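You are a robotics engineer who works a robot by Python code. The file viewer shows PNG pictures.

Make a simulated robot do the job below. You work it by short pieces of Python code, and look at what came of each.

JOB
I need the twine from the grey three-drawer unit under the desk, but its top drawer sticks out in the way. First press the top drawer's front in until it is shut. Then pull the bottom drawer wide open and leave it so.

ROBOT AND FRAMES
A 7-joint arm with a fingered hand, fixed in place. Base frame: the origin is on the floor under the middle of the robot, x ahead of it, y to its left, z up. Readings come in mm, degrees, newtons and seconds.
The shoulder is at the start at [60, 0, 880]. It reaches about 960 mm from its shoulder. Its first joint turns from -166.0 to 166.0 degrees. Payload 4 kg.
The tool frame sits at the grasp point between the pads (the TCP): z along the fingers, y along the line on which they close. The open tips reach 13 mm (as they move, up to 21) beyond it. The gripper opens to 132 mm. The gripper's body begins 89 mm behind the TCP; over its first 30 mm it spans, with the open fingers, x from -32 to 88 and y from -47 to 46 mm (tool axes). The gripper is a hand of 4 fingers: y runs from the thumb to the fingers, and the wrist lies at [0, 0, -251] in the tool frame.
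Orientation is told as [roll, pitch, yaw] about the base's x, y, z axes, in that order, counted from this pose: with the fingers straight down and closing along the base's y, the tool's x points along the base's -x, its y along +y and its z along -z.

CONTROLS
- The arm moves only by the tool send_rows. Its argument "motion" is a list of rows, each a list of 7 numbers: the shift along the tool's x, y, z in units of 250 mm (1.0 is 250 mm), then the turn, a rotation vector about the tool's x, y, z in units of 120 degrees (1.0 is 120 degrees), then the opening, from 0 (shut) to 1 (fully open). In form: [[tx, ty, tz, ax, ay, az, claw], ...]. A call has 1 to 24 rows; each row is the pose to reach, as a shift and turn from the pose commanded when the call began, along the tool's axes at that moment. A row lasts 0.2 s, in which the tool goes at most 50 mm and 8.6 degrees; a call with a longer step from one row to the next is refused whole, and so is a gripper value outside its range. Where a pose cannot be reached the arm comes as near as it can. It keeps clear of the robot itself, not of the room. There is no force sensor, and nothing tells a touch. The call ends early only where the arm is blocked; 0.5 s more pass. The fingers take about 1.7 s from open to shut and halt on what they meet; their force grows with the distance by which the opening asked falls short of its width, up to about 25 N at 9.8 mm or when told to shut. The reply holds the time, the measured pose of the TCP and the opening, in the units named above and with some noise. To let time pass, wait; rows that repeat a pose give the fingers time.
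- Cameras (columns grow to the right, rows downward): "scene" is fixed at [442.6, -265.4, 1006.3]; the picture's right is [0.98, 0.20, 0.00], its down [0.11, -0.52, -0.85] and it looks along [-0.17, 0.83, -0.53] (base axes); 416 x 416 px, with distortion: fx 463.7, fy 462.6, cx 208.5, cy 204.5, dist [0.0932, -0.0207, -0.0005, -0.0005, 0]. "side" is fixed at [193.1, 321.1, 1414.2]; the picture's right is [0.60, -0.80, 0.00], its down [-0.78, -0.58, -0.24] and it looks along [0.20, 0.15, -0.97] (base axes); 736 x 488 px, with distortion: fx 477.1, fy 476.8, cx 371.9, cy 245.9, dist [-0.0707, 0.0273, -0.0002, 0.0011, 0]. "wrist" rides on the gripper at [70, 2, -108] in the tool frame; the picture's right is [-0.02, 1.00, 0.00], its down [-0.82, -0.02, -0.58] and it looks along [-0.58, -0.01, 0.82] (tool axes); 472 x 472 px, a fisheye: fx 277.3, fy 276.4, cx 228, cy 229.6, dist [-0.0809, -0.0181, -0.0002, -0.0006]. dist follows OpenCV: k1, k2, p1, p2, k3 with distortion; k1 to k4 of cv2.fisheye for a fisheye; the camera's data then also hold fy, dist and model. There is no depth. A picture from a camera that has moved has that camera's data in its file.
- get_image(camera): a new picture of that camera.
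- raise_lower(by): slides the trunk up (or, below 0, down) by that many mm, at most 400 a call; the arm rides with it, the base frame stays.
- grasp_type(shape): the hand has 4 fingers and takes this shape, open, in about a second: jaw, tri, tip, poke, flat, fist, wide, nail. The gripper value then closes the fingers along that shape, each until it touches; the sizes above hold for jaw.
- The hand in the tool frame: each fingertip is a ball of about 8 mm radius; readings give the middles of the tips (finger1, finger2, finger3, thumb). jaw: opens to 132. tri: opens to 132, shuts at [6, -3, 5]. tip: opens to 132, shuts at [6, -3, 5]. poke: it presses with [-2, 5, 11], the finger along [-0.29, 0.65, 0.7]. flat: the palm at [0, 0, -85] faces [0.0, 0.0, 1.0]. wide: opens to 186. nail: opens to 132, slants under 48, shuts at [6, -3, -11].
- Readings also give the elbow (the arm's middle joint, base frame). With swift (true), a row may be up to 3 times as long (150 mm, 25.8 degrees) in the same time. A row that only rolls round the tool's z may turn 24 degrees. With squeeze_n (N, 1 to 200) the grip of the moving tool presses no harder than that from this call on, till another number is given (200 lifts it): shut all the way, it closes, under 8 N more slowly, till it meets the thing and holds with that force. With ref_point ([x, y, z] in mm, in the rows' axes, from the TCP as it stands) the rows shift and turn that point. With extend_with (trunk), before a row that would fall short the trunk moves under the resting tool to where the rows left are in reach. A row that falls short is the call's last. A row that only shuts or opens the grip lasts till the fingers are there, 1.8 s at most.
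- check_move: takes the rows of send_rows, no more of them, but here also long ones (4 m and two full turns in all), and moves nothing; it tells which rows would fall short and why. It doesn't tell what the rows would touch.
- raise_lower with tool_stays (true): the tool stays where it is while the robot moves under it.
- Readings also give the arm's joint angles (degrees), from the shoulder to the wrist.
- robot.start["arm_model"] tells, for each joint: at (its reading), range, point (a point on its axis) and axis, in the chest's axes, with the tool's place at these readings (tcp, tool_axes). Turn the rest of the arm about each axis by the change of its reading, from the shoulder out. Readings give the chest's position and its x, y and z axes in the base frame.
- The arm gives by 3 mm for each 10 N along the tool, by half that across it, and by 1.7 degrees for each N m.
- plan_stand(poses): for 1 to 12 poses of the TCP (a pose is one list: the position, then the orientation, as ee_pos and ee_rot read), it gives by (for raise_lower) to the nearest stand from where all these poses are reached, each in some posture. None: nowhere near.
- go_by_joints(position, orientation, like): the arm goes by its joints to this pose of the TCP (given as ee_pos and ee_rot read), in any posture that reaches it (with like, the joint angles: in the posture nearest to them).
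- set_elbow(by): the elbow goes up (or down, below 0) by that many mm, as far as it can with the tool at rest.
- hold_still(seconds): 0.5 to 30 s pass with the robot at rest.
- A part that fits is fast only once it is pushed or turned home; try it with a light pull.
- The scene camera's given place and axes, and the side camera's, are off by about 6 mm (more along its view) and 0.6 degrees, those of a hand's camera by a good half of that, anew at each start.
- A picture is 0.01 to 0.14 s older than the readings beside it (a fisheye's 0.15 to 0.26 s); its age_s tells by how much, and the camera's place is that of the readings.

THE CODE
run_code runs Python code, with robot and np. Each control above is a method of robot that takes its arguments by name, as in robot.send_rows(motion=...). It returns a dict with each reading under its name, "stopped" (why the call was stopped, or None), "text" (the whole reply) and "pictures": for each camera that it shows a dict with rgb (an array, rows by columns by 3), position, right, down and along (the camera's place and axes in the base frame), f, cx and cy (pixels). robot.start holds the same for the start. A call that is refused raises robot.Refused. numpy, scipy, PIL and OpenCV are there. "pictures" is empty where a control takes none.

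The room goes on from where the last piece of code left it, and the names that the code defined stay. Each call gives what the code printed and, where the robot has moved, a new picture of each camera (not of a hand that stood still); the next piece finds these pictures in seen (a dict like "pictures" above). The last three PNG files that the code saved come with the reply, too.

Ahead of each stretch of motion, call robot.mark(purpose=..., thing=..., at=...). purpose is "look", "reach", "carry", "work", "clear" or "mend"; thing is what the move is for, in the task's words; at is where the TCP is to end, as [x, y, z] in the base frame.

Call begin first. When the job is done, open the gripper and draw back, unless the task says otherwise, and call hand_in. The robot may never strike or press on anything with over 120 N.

Request:
begin()

```text
The code runs in /workdir/runs/start0.
time: 0.0
ee_pos: [47.6, 391.2, 774.0]
ee_rot: [0.1, 0.0, 0.0]
gripper_width: 132.0
shape: jaw
fingertips: [[17.7, 74.1, 5.6], [-18.3, 74.2, 5.0], [-18.1, -73.8, 4.7], [18.3, -73.5, 4.4]]
joint angles: [-84.2, 14.5, 8.7, 119.7, -3.0, 46.0, 4.7]
elbow: [68.8, 126.5, 1229.0]
trunk travel left (down, up): [-325.0, 265.0]
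chest position: [0.0, 0.3, 880.3]
chest axes: [[1.0, 0.0004, -0.0001], [-0.0004, 1.0, -0.0001], [0.0001, 0.0001, 1.0]]
at 0 s; pictures: scene, wrist, side
```

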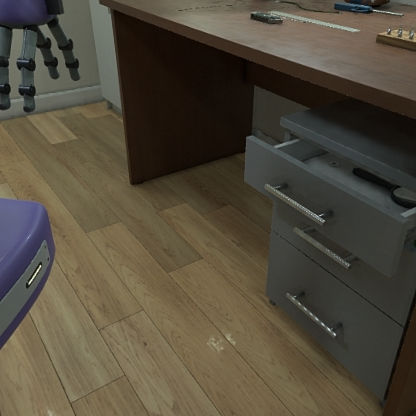

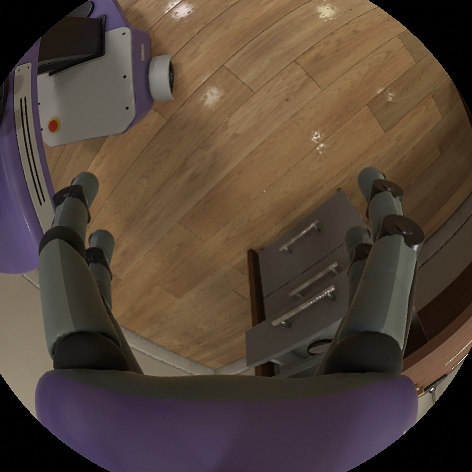

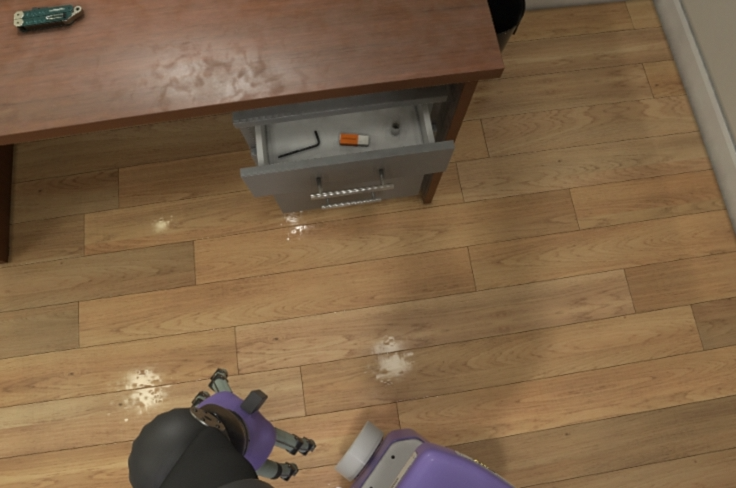

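```python
import numpy as np, cv2
from PIL import Image
s=robot.start
for k,v in s.items():
    if k not in('pictures',): print(k,':',v)
for c,p in s['pictures'].items():
    print(c,{k:v for k,v in p.items() if k!='rgb'})
    im=Image.fromarray(p['rgb']); im.save(f'start_{c}_raw.png')
P0=s['pictures']
def crop(p,box,sc,name,gamma=0.7):
    a=(255*(p['rgb']/255.)**gamma).astype('uint8')
    im=Image.fromarray(a).crop(box)
    im=im.resize((im.width*sc,im.height*sc),Image.BICUBIC); im.save(name)
crop(P0['scene'],(216,90,416,416),4,'a.png')
crop(P0['side'],(220,70,480,230),5,'b.png')
crop(P0['wrist'],(230,170,400,390),5,'c.png')
```

```text
stopped : None
text : time: 0.0
ee_pos: [47.6, 391.2, 774.0]
ee_rot: [0.1, 0.0, 0.0]
gripper_width: 132.0
shape: jaw
fingertips: [[17.7, 74.1, 5.6], [-18.3, 74.2, 5.0], [-18.1, -73.8, 4.7], [18.3, -73.5, 4.4]]
joint angles: [-84.2, 14.5, 8.7, 119.7, -3.0, 46.0, 4.7]
elbow: [68.8, 126.5, 1229.0]
trunk travel left (down, up): [-325.0, 265.0]
chest position: [0.0, 0.3, 880.3]
chest axes: [[1.0, 0.0004, -0.0001], [-0.0004, 1.0, -0.0001], [0.0001, 0.0001, 1.0]]
time : 0.0
ee_pos : [47.6, 391.2, 774.0]
ee_rot : [0.1, 0.0, 0.0]
gripper_width : 132.0
shape : jaw
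fingertips : [[17.7, 74.1, 5.6], [-18.3, 74.2, 5.0], [-18.1, -73.8, 4.7], [18.3, -73.5, 4.4]]
joint angles : [-84.2, 14.5, 8.7, 119.7, -3.0, 46.0, 4.7]
elbow : [68.8, 126.5, 1229.0]
trunk travel left (down, up) : [-325.0, 265.0]
chest position : [0.0, 0.3, 880.3]
chest axes : [[1.0, 0.0004, -0.0001], [-0.0004, 1.0, -0.0001], [0.0001, 0.0001, 1.0]]
arm_model : {'at': [-84.19, 14.48, 8.75, 119.7, -3.03, 46.02, 4.74], 'range': [[-164.0, 164.0], [-84.0, 118.0], [-147.0, 147.0], [2.0, 147.0], [-164.0, 164.0], [-115.0, 115.0], [-172.0, 172.0]], 'point': [[59.9, -0.1, -165.4], [59.9, -0.1, 0.2], [62.7, 27.5, 107.6], [67.2, 128.1, 348.8], [60.7, 230.0, 302.4], [47.3, 391.2, 146.4], [47.3, 391.2, 76.4]], 'axis': [[0.0001, 0.0001, -1.0], [-0.9949, 0.1013, -0.0001], [0.0252, 0.2486, 0.9683], [-0.9982, -0.0464, 0.0379], [-0.0597, 0.7173, -0.6942], [-0.9965, -0.0831, -0.0001], [0.0001, 0.0002, -1.0]], 'slides': [False, False, False, False, False, False, False], 'tcp': [47.3, 391.2, -104.9], 'tool_axes': [[-1.0, -0.0004, -0.0001], [-0.0004, 1.0, 0.0002], [0.0001, 0.0002, -1.0]]}
scene {'position': array([ 442.6, -265.4, 1006.3]), 'right': array([0.9795, 0.2014, 0.    ]), 'down': array([ 0.1073, -0.522 , -0.8462]), 'along': array([-0.1704,  0.8288, -0.5329]), 'f': 463.7, 'cx': 208.5, 'cy': 204.5, 'fy': 462.6, 'dist': array([ 0.0932, -0.0207, -0.0005, -0.0005,  0.    ]), 'model': 'radial', 'age_s': 0.085}
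wrist {'position': array([-24. , 394.4, 881.7]), 'right': array([2.550e-02, 9.997e-01, 8.000e-04]), 'down': array([ 0.8163, -0.0213,  0.5773]), 'along': array([ 0.5771, -0.0141, -0.8166]), 'f': 277.3, 'cx': 228.0, 'cy': 229.6, 'fy': 276.4, 'dist': array([-0.0809, -0.0181, -0.0002, -0.0006]), 'model': 'fisheye', 'age_s': 0.155}
side {'position': array([ 193.1,  321.1, 1414.2]), 'right': array([ 0.5971, -0.8022,  0.    ]), 'down': array([-0.7777, -0.5789, -0.245 ]), 'along': array([ 0.1965,  0.1463, -0.9695]), 'f': 477.1, 'cx': 371.9, 'cy': 245.9, 'fy': 476.8, 'dist': array([-0.0707,  0.0273, -0.0002,  0.0011,  0.    ]), 'model': 'radial', 'age_s': 0.093}
at 0 s; pictures: a.png, b.png, c.png
```

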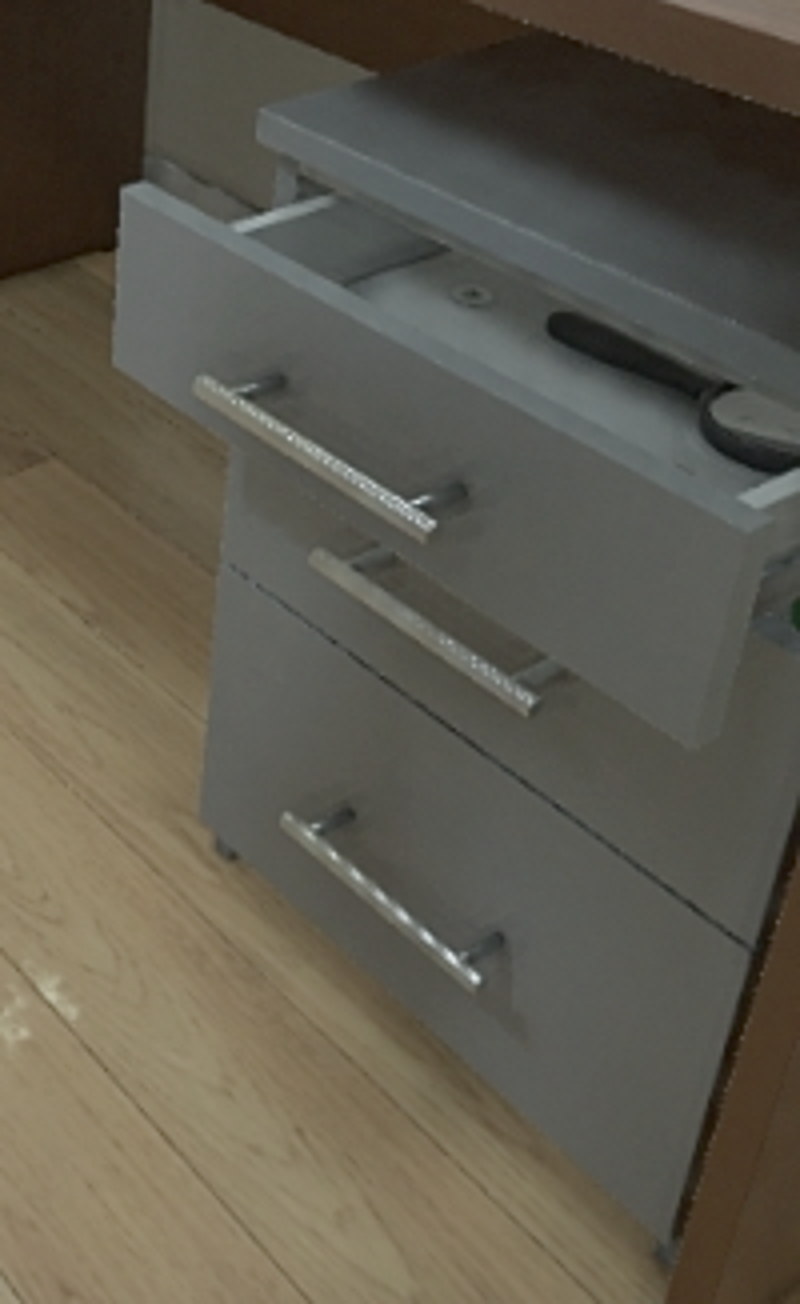

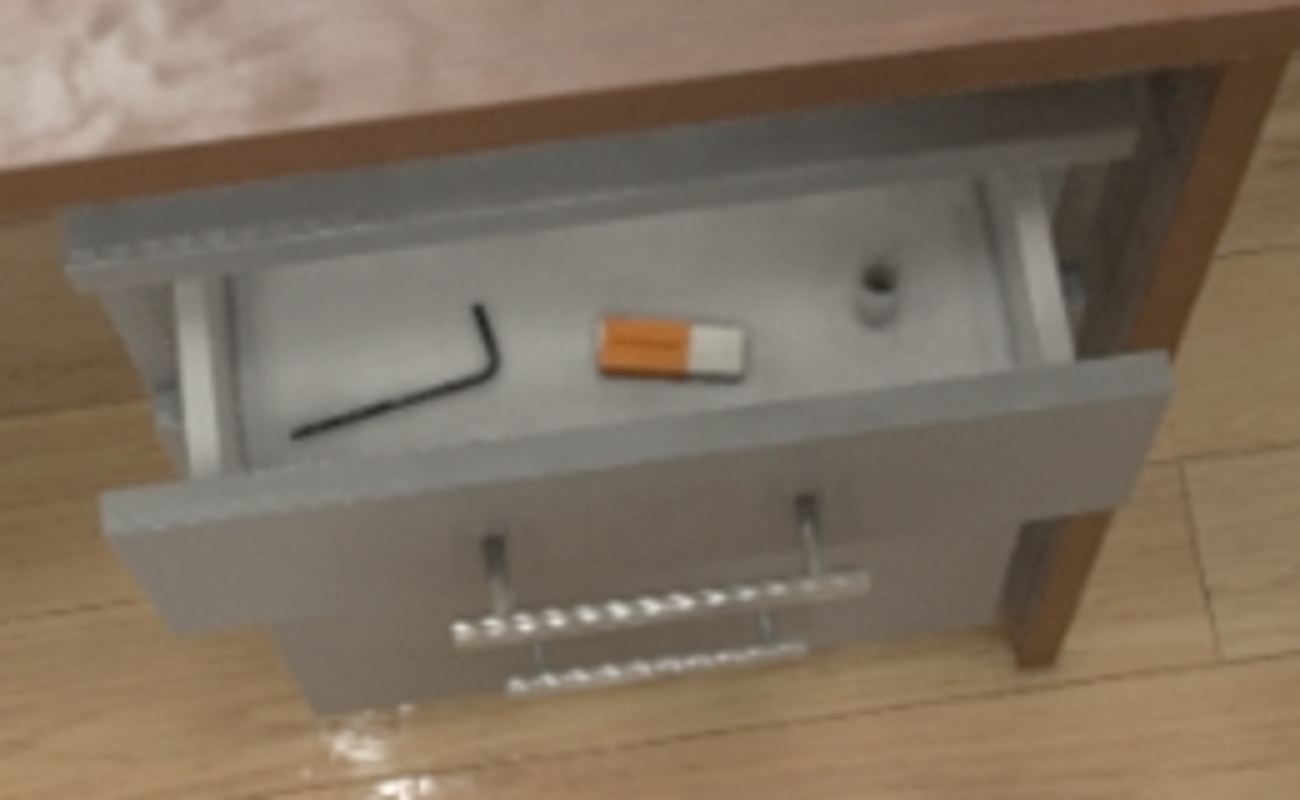

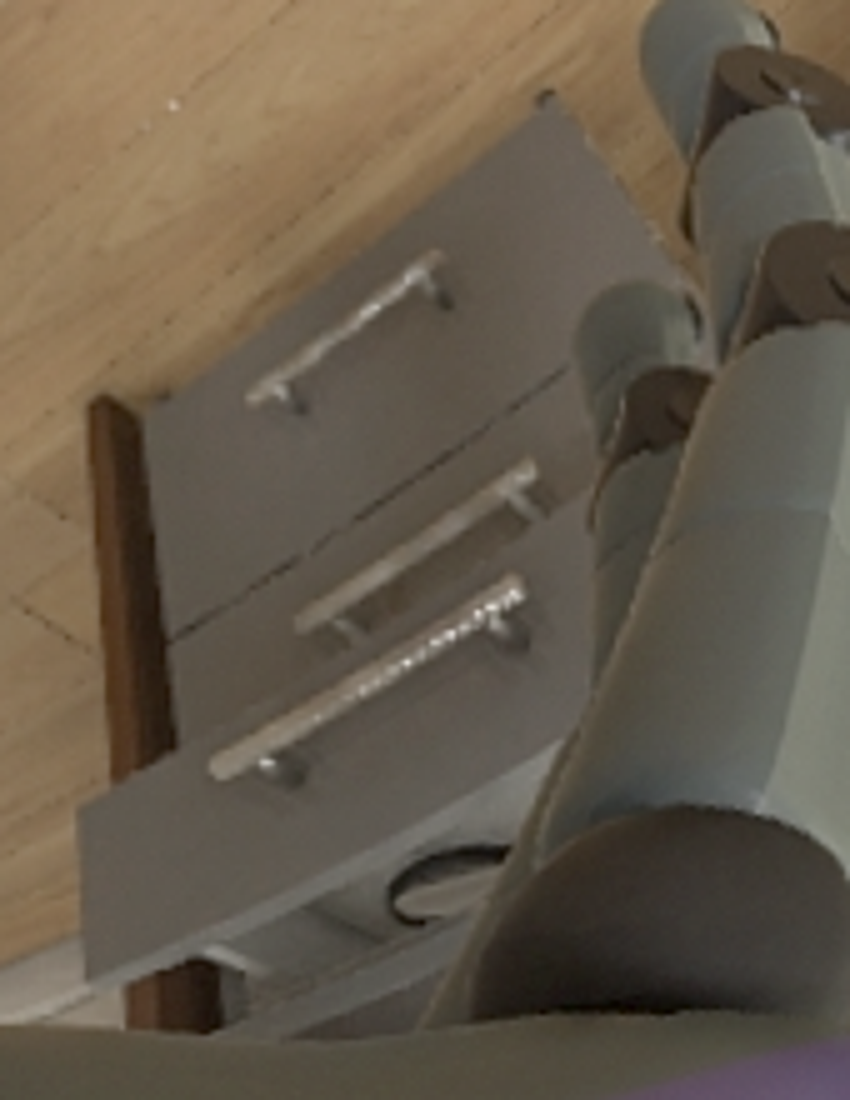

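```python
from scipy.spatial.transform import Rotation as Rot, Slerp
from scipy.optimize import least_squares
def KD(p): return np.array([[p['f'],0,p['cx']],[0,p['fy'],p['cy']],[0,0,1.]]), np.array(p['dist'],float)
def Rc(p): return np.array([p['right'],p['down'],p['along']])
def ray(p,uv):
    K,D=KD(p); a=np.array([[uv]],float)
    n=(cv2.fisheye.undistortPoints(a,K,D) if p['model']=='fisheye' else cv2.undistortPoints(a,K,D))[0,0]
    d=Rc(p).T@np.array([n[0],n[1],1]); return np.array(p['position'],float),d/np.linalg.norm(d)
def proj(p,X):
    X=np.atleast_2d(np.array(X,float)); K,D=KD(p); c=(X-p['position'])@Rc(p).T
    if p['model']=='fisheye':
        r=np.hypot(c[:,0],c[:,1]); th=np.arctan2(r,c[:,2]); td=th*(1+D[0]*th**2+D[1]*th**4+D[2]*th**6+D[3]*th**8)
        return np.c_[K[0,0]*td*c[:,0]/r+K[0,2],K[1,1]*td*c[:,1]/r+K[1,2]]
    return cv2.projectPoints(c,np.zeros(3),np.zeros(3),K,D)[0][:,0]
def tri(rs):
    A=sum(np.eye(3)-np.outer(d,d) for o,d in rs); b=sum((np.eye(3)-np.outer(d,d))@o for o,d in rs)
    X=np.linalg.solve(A,b); return X,[round(float(np.linalg.norm(np.cross(X-o,d))),1) for o,d in rs]
off={'scene':(216,90,4),'side':(220,70,5),'wrist':(230,170,5)}
def px(c,uv): o=off[c]; return (o[0]+(uv[0]+.5)/o[2]-.5,o[1]+(uv[1]+.5)/o[2]-.5)
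obs={
'h1L':dict(scene=(200,386),side=(453,635),wrist=(522,585)),
'h1R':dict(scene=(431,532),side=(868,580),wrist=(212,770)),
'h2L':dict(scene=(315,558),wrist=(535,467)),
'h2R':dict(scene=(533,708),wrist=(297,625)),
'h3L':dict(scene=(286,820),side=(508,688),wrist=(442,258)),
'h3R':dict(scene=(479,982),side=(805,650),wrist=(248,400)),
'd1TL':dict(scene=(122,187),side=(107,535)),
'd1TR':dict(scene=(750,532),side=(1172,390),wrist=(85,985)),
'd1BL':dict(scene=(113,362),side=(178,637)),
'd1BR':dict(scene=(695,748),side=(1128,503),wrist=(78,808)),
'd3BL':dict(scene=(202,822),side=(315,715),wrist=(558,95)),
'd3BR':dict(scene=(668,1240),side=(1003,622),wrist=(143,410)),
'd3TR':dict(scene=(752,948),wrist=(170,642)),
'topL':dict(scene=(260,110),side=(66,258)),
'p3L':dict(scene=(348,815),wrist=(445,300)),
'p3R':dict(scene=(497,940),wrist=(299,407)),
'p1L':dict(scene=(279,381),side=(493,545),wrist=(518,638)),
'p1R':dict(scene=(459,492),side=(806,503),wrist=(294,778)),
}
X={}
for k,o in obs.items():
    X[k],e=tri([ray(P0[c],px(c,uv)) for c,uv in o.items()]); print(k,X[k].round(1),e)
```

```text
h1L [388.3 612.6 509. ] [3.6, 7.0, 5.9]
h1R [506.8 490.2 510.6] [2.9, 8.8, 7.0]
h2L [462.1 677.4 359.3] [2.8, 2.8]
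h2R [581.1 556.7 359.9] [0.9, 0.9]
h3L [462.3 686.1 143. ] [5.4, 10.4, 8.8]
h3R [579.3 563.9 146.6] [4.0, 11.5, 8.3]
d1TL [326.1 734.2 563. ] [0.6, 0.6]
d1TR [624.7 431.3 566.9] [4.6, 9.8, 6.8]
d1BL [326.2 734.7 446. ] [0.0, 0.0]
d1BR [626.8 432.3 449.2] [4.1, 9.9, 7.1]
d3BL [403.2 810.2  14.4] [4.8, 9.2, 8.2]
d3BR [701.3 505.6  17.4] [2.3, 5.6, 5.8]
d3TR [699.7 497.9 267.9] [0.5, 0.5]
topL [399.3 811.4 586.2] [0.6, 0.6]
p3L [502.3 688.8 146.8] [1.1, 1.1]
p3R [593.  595.2 147.2] [0.1, 0.1]
p1L [428.5 623.5 508.2] [1.8, 7.4, 6.2]
p1R [520.2 531.2 509.1] [3.2, 8.7, 6.7]
at 0 s; pictures: none, as the robot has not moved
```

```python
crop(P0['scene'],(0,0,110,130),8,'a.png')
crop(P0['side'],(120,350,540,488),3,'b.png')
crop(P0['wrist'],(0,0,200,290),4,'c.png')
names=['cx','cy','ang','W','zb','z3T','z1B','z1T','out','so','hl','zh1','zh2','zh3','ps']
x0=np.array([552,655,44.5,427,16,268,448,565,105,35,170,509,360,145,128.])
def model(m):
    cx,cy,ang,W,zb,z3T,z1B,z1T,out,so,hl,zh1,zh2,zh3,ps=m
    a=np.radians(ang); n=np.array([np.cos(a),np.sin(a),0]); r=np.array([np.sin(a),-np.cos(a),0])
    F=lambda s,d,z: np.array([cx,cy,z])+s*r+d*n
    return {'h1L':F(-hl/2,-out-so,zh1),'h1R':F(hl/2,-out-so,zh1),'h2L':F(-hl/2,-so,zh2),'h2R':F(hl/2,-so,zh2),
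    'h3L':F(-hl/2,-so,zh3),'h3R':F(hl/2,-so,zh3),'d1TL':F(-W/2,-out,z1T),'d1TR':F(W/2,-out,z1T),'d1BL':F(-W/2,-out,z1B),'d1BR':F(W/2,-out,z1B),
    'd3BL':F(-W/2,0,zb),'d3BR':F(W/2,0,zb),'d3TR':F(W/2,0,z3T),'p3L':F(-ps/2,0,zh3),'p3R':F(ps/2,0,zh3),'p1L':F(-ps/2,-out,zh1),'p1R':F(ps/2,-out,zh1)}
def adj(p,d):
    q=dict(p); R=Rot.from_rotvec(np.radians(d[3:])).as_matrix()
    q['position']=p['position']+d[:3]
    for k in('right','down','along'): q[k]=R@p[k]
    return q
cams=['scene','side','wrist']; sig={'scene':(4,.4),'side':(4,.4),'wrist':(2.5,.25)}
def res(v):
    M=model(v[:15]); out=[]
    C={c:adj(P0[c],v[15+6*i:21+6*i]) for i,c in enumerate(cams)}
    for k,o in obs.items():
        if k in M:
            for c,uv in o.items(): out+=list((proj(C[c],M[k])[0]-px(c,uv))/0.6)
    for i,c in enumerate(cams):
        d=v[15+6*i:21+6*i]; out+=list(d[:3]/sig[c][0])+list(d[3:]/sig[c][1])
    return np.array(out)
sol=least_squares(res,np.r_[x0,np.zeros(18)],loss='soft_l1')
sd=np.sqrt(np.diag(np.linalg.inv(sol.jac.T@sol.jac)))
for k,v,e in zip(names,sol.x,sd): print(k,round(v,1),'+-',round(e,1))
print(sol.x[15:].reshape(3,6).round(2),np.sqrt(np.mean(sol.fun**2)))
C0={c:adj(P0[c],sol.x[15+6*i:21+6*i]) for i,c in enumerate(cams)}
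m0=sol.x[:15]
```

```text
cx 547.8 +- 5.9
cy 642.7 +- 5.3
ang 45.0 +- 0.3
W 418.0 +- 4.3
zb 37.3 +- 11.4
z3T 273.6 +- 8.4
z1B 455.9 +- 6.1
z1T 570.8 +- 5.0
out 100.3 +- 2.2
so 38.3 +- 0.9
hl 168.8 +- 1.9
zh1 511.5 +- 5.4
zh2 362.0 +- 7.2
zh3 150.6 +- 9.5
ps 129.6 +- 1.8
[[-0.22  5.59 -3.17  0.09  0.14 -0.13]
 [ 1.46 -4.86  9.23 -0.56 -0.12 -0.17]
 [-0.46 -0.06 -0.47 -0.19 -0.1   0.05]] 1.015404110457845
at 0 s; pictures: a.png, b.png, c.png
```

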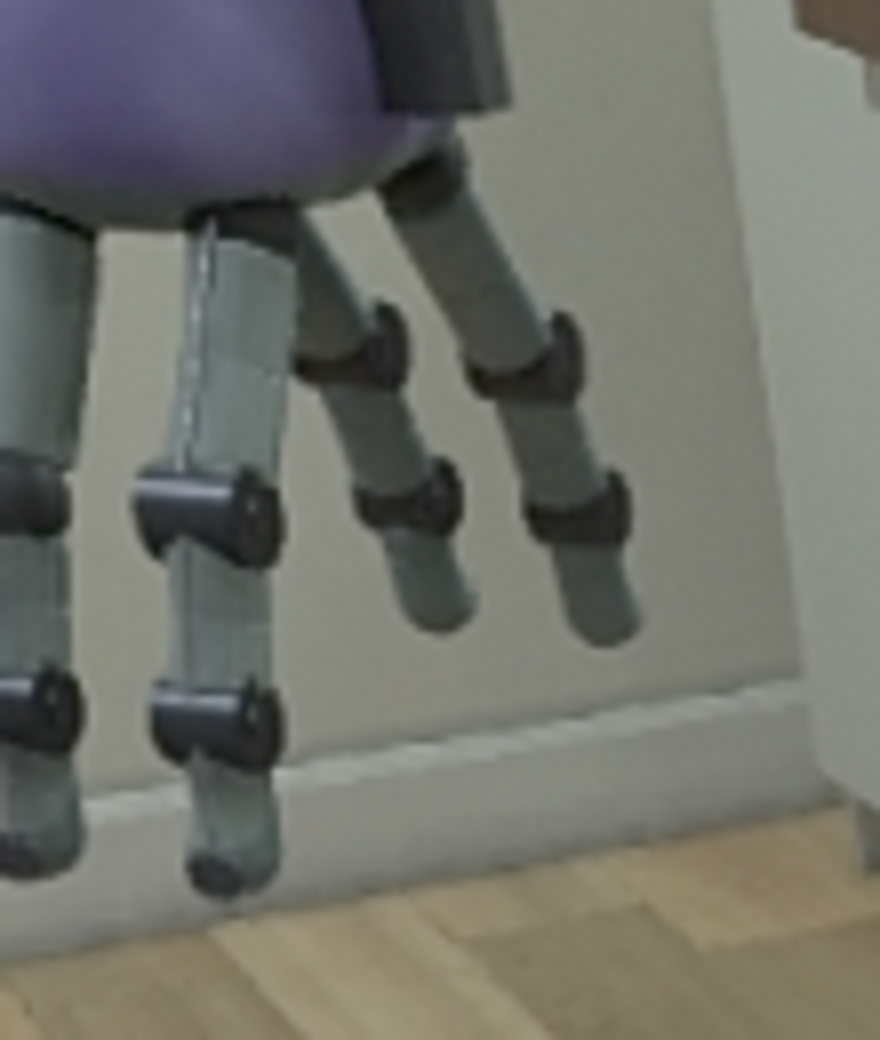

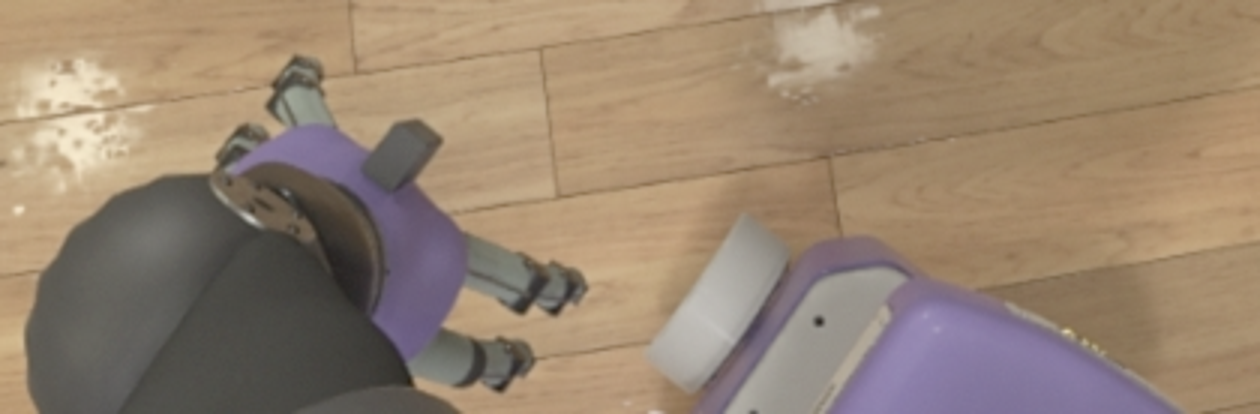

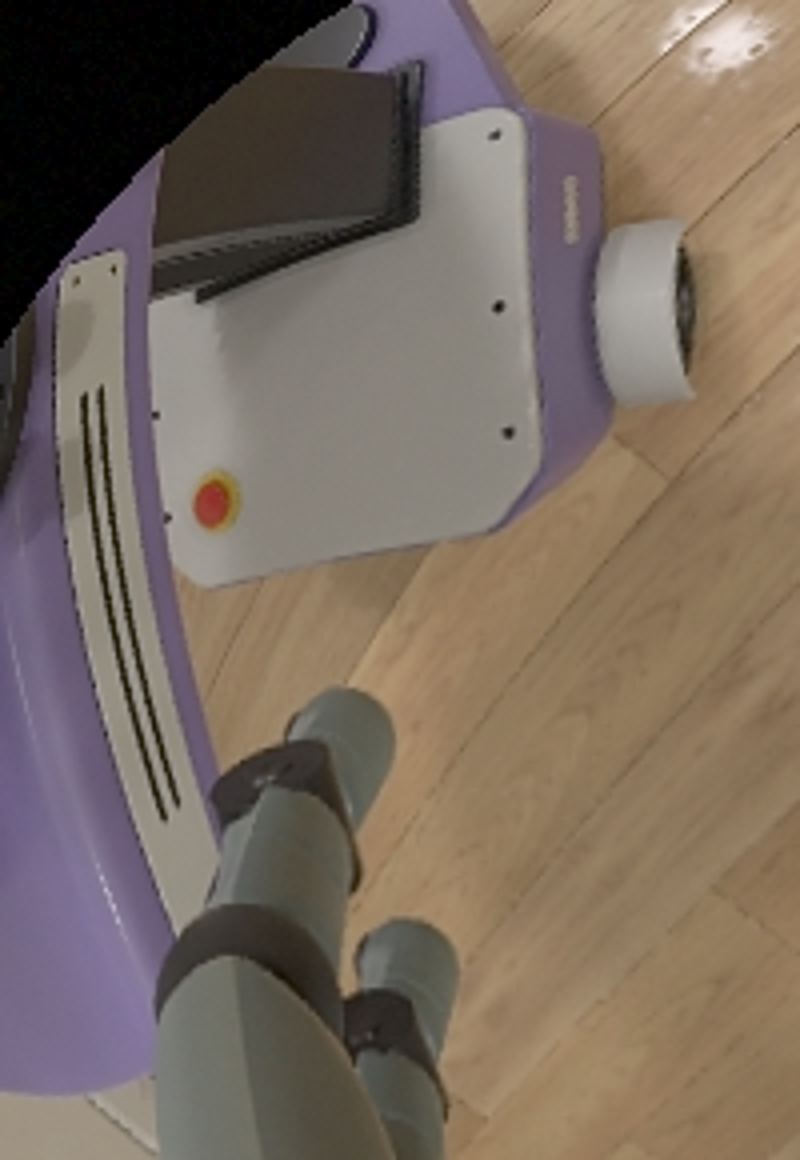

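```python
def pxc(o,uv): return (o[0]+(uv[0]+.5)/o[2]-.5,o[1]+(uv[1]+.5)/o[2]-.5)
ow=(0,0,4); os_=(120,350,3)
for nm,w,sd_ in [('screwA',(508,432),(819,321)),('screwB',(498,306),(753,411)),('wheelF',(693,398),(745,213)),('wheelB',(683,222),(645,352)),('trunk strip',(200,930),(885,310))]:
    print(nm,*tri([ray(C0['wrist'],pxc(ow,w)),ray(C0['side'],pxc(os_,sd_))]))
def onz(p,uv,z):
    o,d=ray(p,uv); return (o+d*(z-o[2])/d[2]).round(0)
print('trunk corner',*tri([ray(C0['scene'],(45,208)),ray(C0['side'],pxc(os_,(915,280)))]))
am=s['arm_model']; q0=np.array(am['at']); PT=np.array(am['point']); AX=np.array(am['axis']); AX/=np.linalg.norm(AX,axis=1)[:,None]
RT0=np.array(am['tool_axes']).T; RNG=np.array(am['range'])
def fk(q,zc=880.3):
    R=np.eye(3); t=np.zeros(3); pts=[]
    for i in range(7):
        pts.append(R@PT[i]+t)
        Ri=Rot.from_rotvec(AX[i]*np.radians(q[i]-q0[i])).as_matrix()
        t=R@(PT[i]-Ri@PT[i])+t; R=R@Ri
    o=np.array([0,0,zc])
    return R@np.array(am['tcp'])+t+o,R@RT0,np.array(pts)+o
RB=np.diag([-1.,1,-1])
def R_of(rpy): return Rot.from_euler('xyz',rpy,degrees=True).as_matrix()@RB
def rpy_of(R): return Rot.from_matrix(R@RB.T).as_euler('xyz',degrees=True)
ang=np.radians(45.0); N=np.array([np.cos(ang),np.sin(ang),0]); RR=np.array([np.sin(ang),-np.cos(ang),0]); UP=np.array([0,0,1.])
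CEN=np.array([549.,645,0])
def F(s_,d,z): return CEN+s_*RR+d*N+z*UP
def Rp(pitch,yaw=0):
    z=N*np.cos(np.radians(pitch))-UP*np.sin(np.radians(pitch)); x=-RR; y=np.cross(z,x)
    return Rot.from_euler('z',yaw,degrees=True).as_matrix()@np.c_[x,y,z]
print(rpy_of(Rp(30)))
def ik(p,R,qi,zc):
    f=lambda q: np.r_[(fk(q,zc)[0]-p),Rot.from_matrix(fk(q,zc)[1]@R.T).as_rotvec()*300,(q-qi)*0.02]
    r=least_squares(f,np.clip(qi,RNG[:,0]+.1,RNG[:,1]-.1),bounds=(RNG[:,0],RNG[:,1])); return r.x,np.linalg.norm(r.fun[:6])
for zc in (880,700,620,560):
    print('zc',zc)
    q=q0
    for nm,p,R in [('pre',F(-130,-160,510),Rp(30)),('shut',F(-130,-10,510),Rp(30)),('grasp',F(0,-38,148),Rp(35)),('p200',F(0,-238,148),Rp(35)),('p350',F(0,-388,148),Rp(35))]:
        q,e=ik(p,R,q,zc); pts=fk(q,zc)[2]; print(nm,q.round(0),round(e,1),'elbow',pts[3].round(0),'wrist',pts[5].round(0))
for pit in (25,35,45):
    print(pit,robot.plan_stand(poses=[list(F(0,-38-d,148))+list(rpy_of(Rp(pit))) for d in (0,100,200,300,350)])['text'])
```

```text
screwA [ 59.29953771 143.09979728 239.60786993] [1.1, 1.1]
screwB [-25.78492235 143.79902451 237.11918471] [0.5, 0.5]
wheelF [ 74.80098457 226.2936779   68.44522783] [1.3, 1.3]
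wheelB [-71.84617336 227.2035514   74.22373715] [1.5, 1.5]
trunk strip [129.3554041  179.53699145 664.75406587] [2.4, 2.4]
trunk corner [149.84975162 180.37435591 691.63155155] [3.8, 3.8]
[ 60.   0. -45.]
zc 880
pre [-88.  76. -18.  91.  36. -39.   7.] 0.0 elbow [ 86. 367. 934.] wrist [190. 470. 636.]
shut [-81.  92. -33.  49.  60. -12. -12.] 0.0 elbow [139. 360. 834.] wrist [296. 576. 636.]
grasp [-55. 118.  -0.  32.  18. -21. -10.] 125.0 elbow [236. 254. 674.] wrist [349. 417. 407.]
p200 [-61. 118.   0.  57.  17. -46.  -2.] 47.5 elbow [208. 271. 674.] wrist [240. 331. 348.]
p350 [-72. 118.   0.  78.  23. -64.   8.] 45.0 elbow [156. 293. 674.] wrist [139. 241. 346.]
zc 700
pre [-95.  53. -27. 104.  34. -27.   4.] 0.0 elbow [ 52. 316. 896.] wrist [190. 470. 636.]
shut [-86.  70. -36.  67.  38.  -4.   5.] 0.0 elbow [108. 355. 798.] wrist [296. 576. 636.]
grasp [-65. 117. -37.  24.  45. -10.   3.] 0.1 elbow [216. 277. 508.] wrist [377. 473. 292.]
p200 [-81.  99. -20.  89.  23. -52.  26.] 0.0 elbow [127. 353. 606.] wrist [235. 331. 292.]
p350 [-90. 101. -11. 108.  31. -72.  30.] 0.0 elbow [ 67. 355. 592.] wrist [129. 225. 292.]
zc 620
pre [-102.   46.  -38.  105.   32.  -17.    6.] 0.0 elbow [ 23. 285. 856.] wrist [190. 470. 636.]
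shut [-88.  63. -40.  68.  33.   3.   8.] 0.0 elbow [ 98. 341. 763.] wrist [296. 576. 636.]
grasp [-68.  97. -23.  55.  16. -21.  18.] 0.0 elbow [212. 330. 544.] wrist [377. 473. 292.]
p200 [-80.  86. -18. 102.  18. -55.  24.] 0.0 elbow [136. 363. 608.] wrist [235. 331. 292.]
p350 [-88.  89. -11. 123.  27. -76.  29.] 0.0 elbow [ 79. 369. 588.] wrist [129. 225. 292.]
zc 560
pre [-108.   43.  -48.  103.   25.   -8.   14.] 0.0 elbow [  1. 264. 815.] wrist [190. 470. 636.]
shut [-88.  58. -42.  66.  26.   8.  13.] 0.0 elbow [ 96. 328. 731.] wrist [296. 576. 636.]
grasp [-69.  87. -23.  66.  10. -22.  22.] 0.0 elbow [206. 341. 546.] wrist [377. 473. 292.]
p200 [-81.  78. -20. 111.  15. -54.  26.] 0.0 elbow [128. 362. 606.] wrist [235. 331. 292.]
p350 [-90.  80. -13. 132.  26. -75.  31.] 0.0 elbow [ 70. 370. 585.] wrist [129. 225. 292.]
25 by: None
35 by: None
45 by: -300.0
at 0 s; pictures: scene, wrist, side
```

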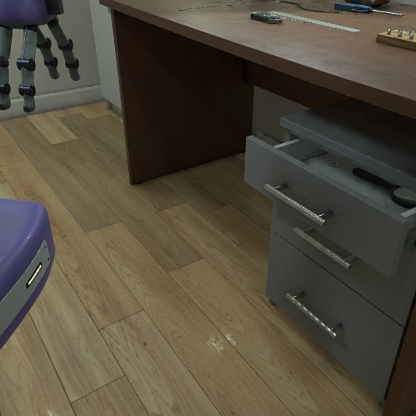

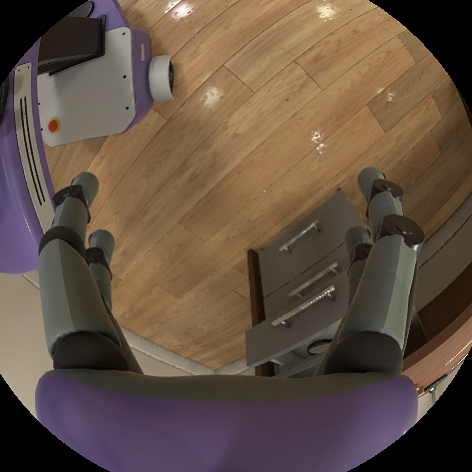

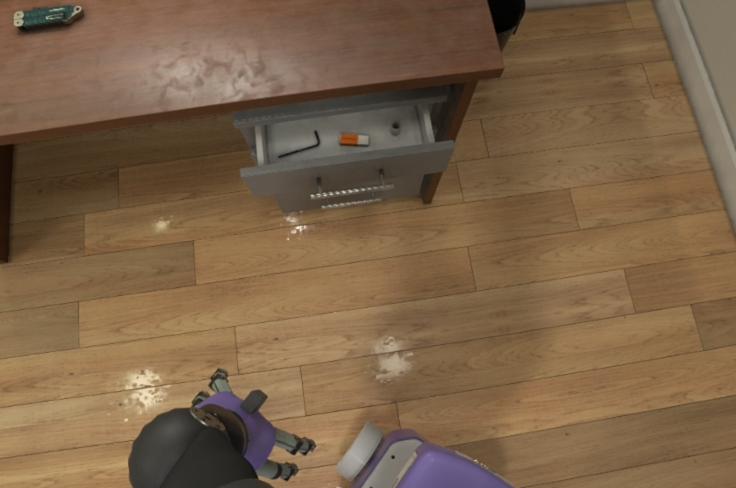

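```python
def pose(p,R): return [float(v) for v in p]+[float(v) for v in rpy_of(R)]
for pit in (45,50,55,60,65):
    o=[]
    for T in (0,300,350,380,400,430):
        r=robot.plan_stand(poses=[pose(F(0,-38-d,148),Rp(pit)) for d in np.linspace(0,T,4)]+[pose(F(-130,-15,510),Rp(30))])
        o.append((T,r['by']))
    print(pit,o)
for T,pe in ((380,60),(400,65),(430,70),(450,70)):
    r=robot.plan_stand(poses=[pose(F(0,-38-d,148),Rp(45+(pe-45)*d/T)) for d in np.linspace(0,T,6)]+[pose(F(-130,-15,510),Rp(30))]); print(T,pe,r['by'])
# desk geometry
print('desk left panel front foot',onz(C0['scene'],(131,184),0),'right panel foot',onz(C0['side'],(428,203),0), 'left panel further back',onz(C0['scene'],(245,152),0))
for p in (onz(C0['scene'],(131,184),0),onz(C0['side'],(428,203),0),onz(C0['scene'],(245,152),0),onz(C0['side'],(8,262),0)):
    print((p-CEN)@RR,(p-CEN)@N)
for z in (700,720,750):
    p=onz(C0['side'],(502,69),z);p2=onz(C0['scene'],(300,65),z); print(z,(p-CEN)@RR,(p-CEN)@N,(p2-CEN)@N)
```

```text
45 [(0, -300.0), (300, -300.0), (350, -300.0), (380, None), (400, None), (430, None)]
50 [(0, -300.0), (300, -300.0), (350, -300.0), (380, -300.0), (400, None), (430, None)]
55 [(0, -300.0), (300, -300.0), (350, -300.0), (380, -300.0), (400, -300.0), (430, None)]
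60 [(0, None), (300, None), (350, None), (380, None), (400, None), (430, None)]
65 [(0, None), (300, None), (350, None), (380, None), (400, None), (430, None)]
380 60 -300.0
400 65 -300.0
430 70 -300.0
450 70 -300.0
desk left panel front foot [-244. 1407.    0.] right panel foot [704. 457.   0.] left panel further back [ 201. 1825.    0.]
-1099.5510447450815 -21.920310216783115
242.5376259469858 -23.33452377915605
-1080.4591616530447 588.3128419472074
-1091.065763370843 -20.50609665440998
700 287.79245994292484 -23.334523779156036 64.3467170879758
720 279.30717856868625 -36.06244584051391 12.727922061357837
750 265.87214972614186 -55.15432893255068 -64.34671708797583
at 0 s; pictures: scene, wrist, side
```

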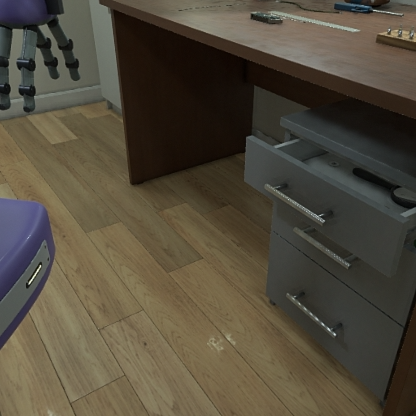

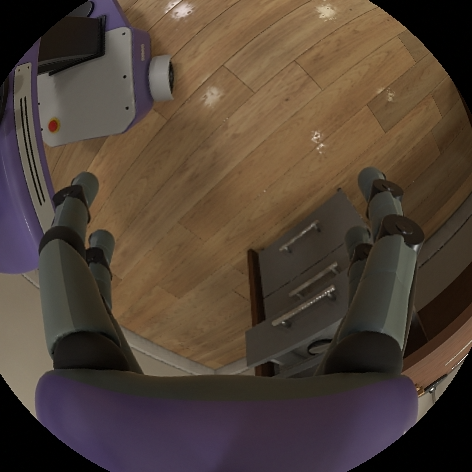

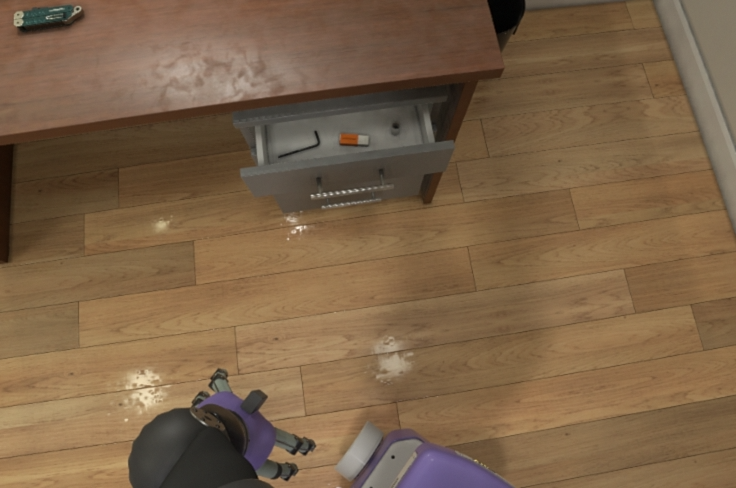

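```python
def show(r):
    p=np.array(r['ee_pos']); print('t',r['time'],'stopped',r['stopped'],'pos',p,'s,d,z',round((p-CEN)@RR,1),round((p-CEN)@N,1),p[2],'rot',r['ee_rot'],'w',r['gripper_width'])
    print('  q',r['joint angles'],'elbow',r['elbow'],'chest',r['chest position'],'tips',r['fingertips'])
def rows_of(path,p0,R0):
    return [[float(v) for v in np.r_[R0.T@(p-p0)/250,np.degrees(Rot.from_matrix(R0.T@R).as_rotvec())/120,g]] for p,R,g in path]
def ease(n,a=0.25):
    t=np.linspace(0,1,2001); v=np.minimum(1,np.minimum(t,1-t)/a+0.15); c=np.cumsum(v); c=(c-c[0])/(c[-1]-c[0])
    return np.interp(np.arange(1,n+1)/n,t,c)
def bez(P,u):
    P=[np.array(p,float) for p in P]
    while len(P)>1: P=[(1-u)*a+u*b for a,b in zip(P,P[1:])]
    return P[0]
def slerp(Ra,Rb,u): return Ra@Rot.from_rotvec(u*Rot.from_matrix(Ra.T@Rb).as_rotvec()).as_matrix()
def steps(path,p0,R0):
    ps=[p0]+[p for p,_,_ in path]; Rs=[R0]+[R for _,R,_ in path]
    return round(max(np.linalg.norm(a-b) for a,b in zip(ps,ps[1:])),1),round(max(np.degrees(Rot.from_matrix(a.T@b).magnitude()) for a,b in zip(Rs,Rs[1:])),1)
pre=F(-130,-150,510)
robot.mark(purpose='reach',thing="top drawer's front",at=[float(v) for v in pre])
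r=robot.raise_lower(by=-300); show(r)
cp=np.array(r['ee_pos']); cR=R_of(r['ee_rot'])
path=[(bez([cp,pre-60*N,pre],u),slerp(cR,Rp(30),u),max(0,1-1.25*u)) for u in ease(13)]
print(steps(path,cp,cR))
print(robot.check_move(motion=rows_of(path+[(F(-130,-15,510),Rp(30),0)],cp,cR))['text'])
q=np.array(r['joint angles'])
for p,R,g in path:
    q,e=ik(p,R,q,r['chest position'][2]); pts=fk(q,r['chest position'][2])[2]; print(p.round(0),q.round(0),round(e,1),pts[3].round(0),pts[5].round(0))
```

```text
t 4.2 stopped None pos [ 47.6 391.8 474.3] s,d,z -175.5 -533.6 474.3 rot [0.0, 0.0, -0.3] w 132.0
  q [-84.2, 14.5, 8.9, 119.6, -3.0, 46.1, 4.9] elbow [69.1, 127.6, 930.3] chest [0.5, 0.0, 580.0] tips [[17.7, 74.1, 5.6], [-18.3, 74.2, 5.0], [-18.1, -73.8, 4.7], [18.3, -73.5, 4.4]]
(np.float64(50.7), np.float64(6.9))
every row is in reach
fingertips at the last pose, as now bent (base frame): [[461.0, 770.0, 572.0], [486.0, 745.0, 572.0], [434.0, 692.0, 444.0], [409.0, 717.0, 444.0]]
[ 62. 403. 476.] [-83.  15.   8. 119.  -4.  45.   5.] 0.0 [ 70. 131. 928.] [ 59. 396. 727.]
[ 91. 425. 480.] [-82.  16.   6. 117.  -5.  43.   5.] 0.0 [ 75. 135. 926.] [ 81. 403. 730.]
[131. 455. 486.] [-80.  17.   3. 114.  -7.  39.   6.] 0.0 [ 82. 142. 923.] [111. 414. 733.]
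[171. 485. 491.] [-79.  19.   1. 112.  -9.  34.   8.] 0.0 [ 89. 152. 918.] [138. 423. 732.]
[207. 513. 495.] [-79.  21.  -2. 109. -11.  29.  11.] 0.0 [ 93. 163. 912.] [160. 432. 728.]
[239. 538. 499.] [-80.  23.  -6. 107. -13.  24.  15.] 0.0 [ 94. 175. 906.] [177. 439. 722.]
[268. 561. 503.] [-83.  25. -12. 106. -15.  18.  20.] 0.0 [ 91. 189. 898.] [190. 446. 713.]
[292. 581. 505.] [-88.  28. -20. 105. -16.  12.  25.] 0.0 [ 80. 206. 889.] [199. 453. 701.]
[313. 598. 507.] [-94.  32. -29. 104. -14.   6.  30.] 0.0 [ 62. 225. 876.] [204. 459. 686.]
[330. 612. 509.] [-100.   37.  -38.  103.  -10.   -0.   34.] 0.0 [ 39. 246. 858.] [205. 465. 670.]
[342. 622. 510.] [-105.   42.  -45.  102.   -5.   -5.   37.] 0.0 [ 16. 265. 837.] [202. 471. 654.]
[348. 628. 510.] [-108.   46.  -49.  102.   -1.   -8.   39.] 0.0 [  0. 277. 820.] [199. 475. 642.]
[351. 631. 510.] [-109.   48.  -51.  102.    2.   -9.   40.] 0.0 [ -8. 283. 811.] [197. 477. 636.]
at 4 s; pictures: scene, wrist, side
```

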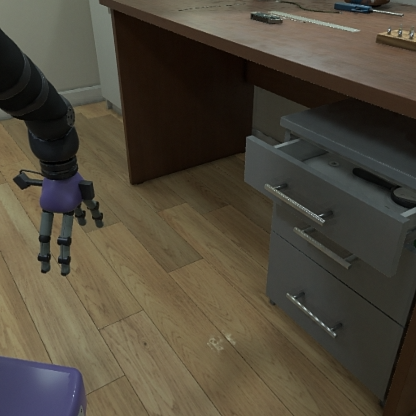

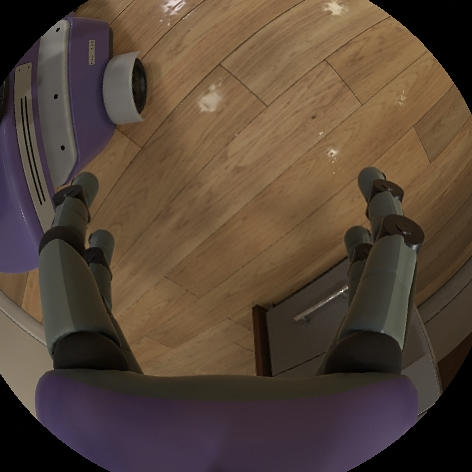

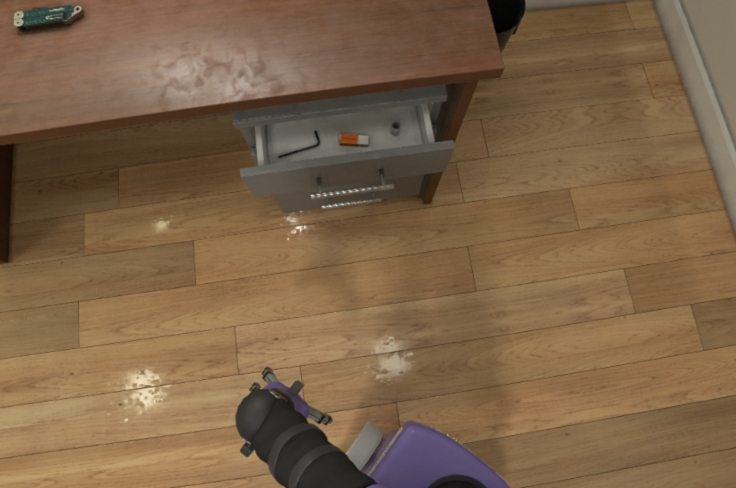

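```python
P1=dict(seen)
LOG=[]
def go(path,**kw):
    global cp,cR
    r=robot.send_rows(motion=rows_of(path,cp,cR),**kw); show(r); LOG.append(r)
    if r['stopped'] is None: cp,cR=path[-1][0].copy(),path[-1][1].copy()
    else: print(r['text']); cp,cR=np.array(r['ee_pos']),R_of(r['ee_rot'])
    return r
path=[(bez([cp,pre-90*N,pre],u),slerp(cR,Rp(30),u),max(0,1-1.25*u)) for u in ease(14)]
print(steps(path,cp,cR))
r=go(path)
```

```text
(np.float64(45.0), np.float64(6.4))
t 8.0 stopped None pos [348.5 632.2 511.2] s,d,z -132.7 -150.8 511.2 rot [60.0, -0.1, -44.7] w 0.1
  q [-109.1, 47.4, -50.5, 102.0, 4.3, -8.7, 37.0] elbow [-6.7, 283.8, 810.2] chest [0.4, 0.0, 580.3] tips [[18.2, 3.7, 4.5], [-16.9, 4.6, 4.8], [-17.9, -5.0, 5.3], [17.8, -6.6, 5.2]]
at 8 s; pictures: scene, wrist, side
```

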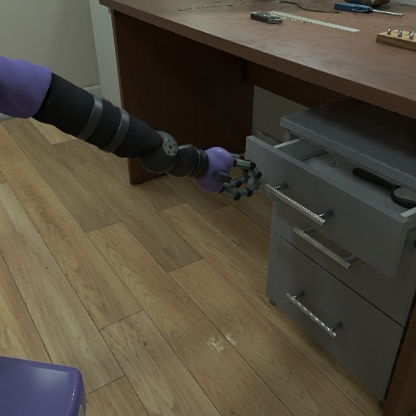

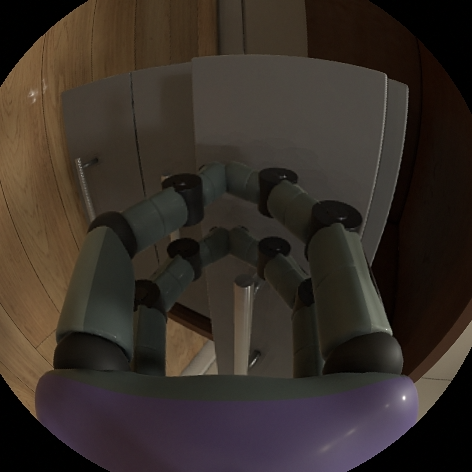

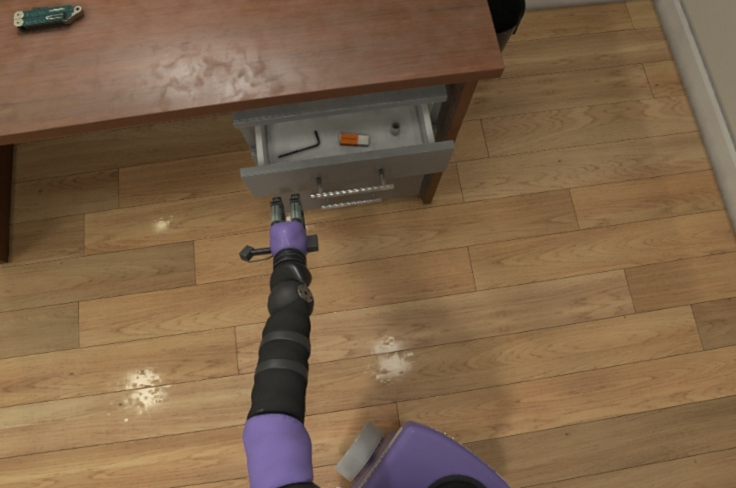

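```python
P2=dict(seen)
crop(P2['wrist'],(40,30,260,250),5,'a.png',0.55)
crop(P2['wrist'],(220,30,440,250),5,'b.png',0.55)
crop(P2['wrist'],(120,200,340,400),5,'c.png',0.55)
M=model(m0)
for k in M: print(k,proj(P2['wrist'],M[k]).round(1))
print({k:v for k,v in P2['wrist'].items() if k!='rgb'})
```

```text
h1L [[239.3 280.2]]
h1R [[237.3 383.6]]
h2L [[162.9 174.5]]
h2R [[180.7 281.9]]
h3L [[ 74.8 158.1]]
h3R [[ 97.1 239.1]]
d1TL [[383.1  75.2]]
d1TR [[283.  405.5]]
d1BL [[188.5  59.5]]
d1BR [[217.7 378.1]]
d3BL [[58.7 93.3]]
d3BR [[ 97.6 257.2]]
d3TR [[166.1 296.7]]
p3L [[ 93.8 159.8]]
p3R [[108.5 220.9]]
p1L [[263.8 266. ]]
p1R [[254.5 351.1]]
{'position': array([233.7, 615.9, 565.7]), 'right': array([0.3682, 0.34  , 0.8653]), 'down': array([ 0.2198, -0.9362,  0.2744]), 'along': array([ 0.9034,  0.0891, -0.4194]), 'f': 277.3, 'cx': 228.0, 'cy': 229.6, 'fy': 276.4, 'dist': array([-0.0809, -0.0181, -0.0002, -0.0006]), 'model': 'fisheye', 'age_s': 0.183}
at 8 s; pictures: a.png, b.png, c.png
```

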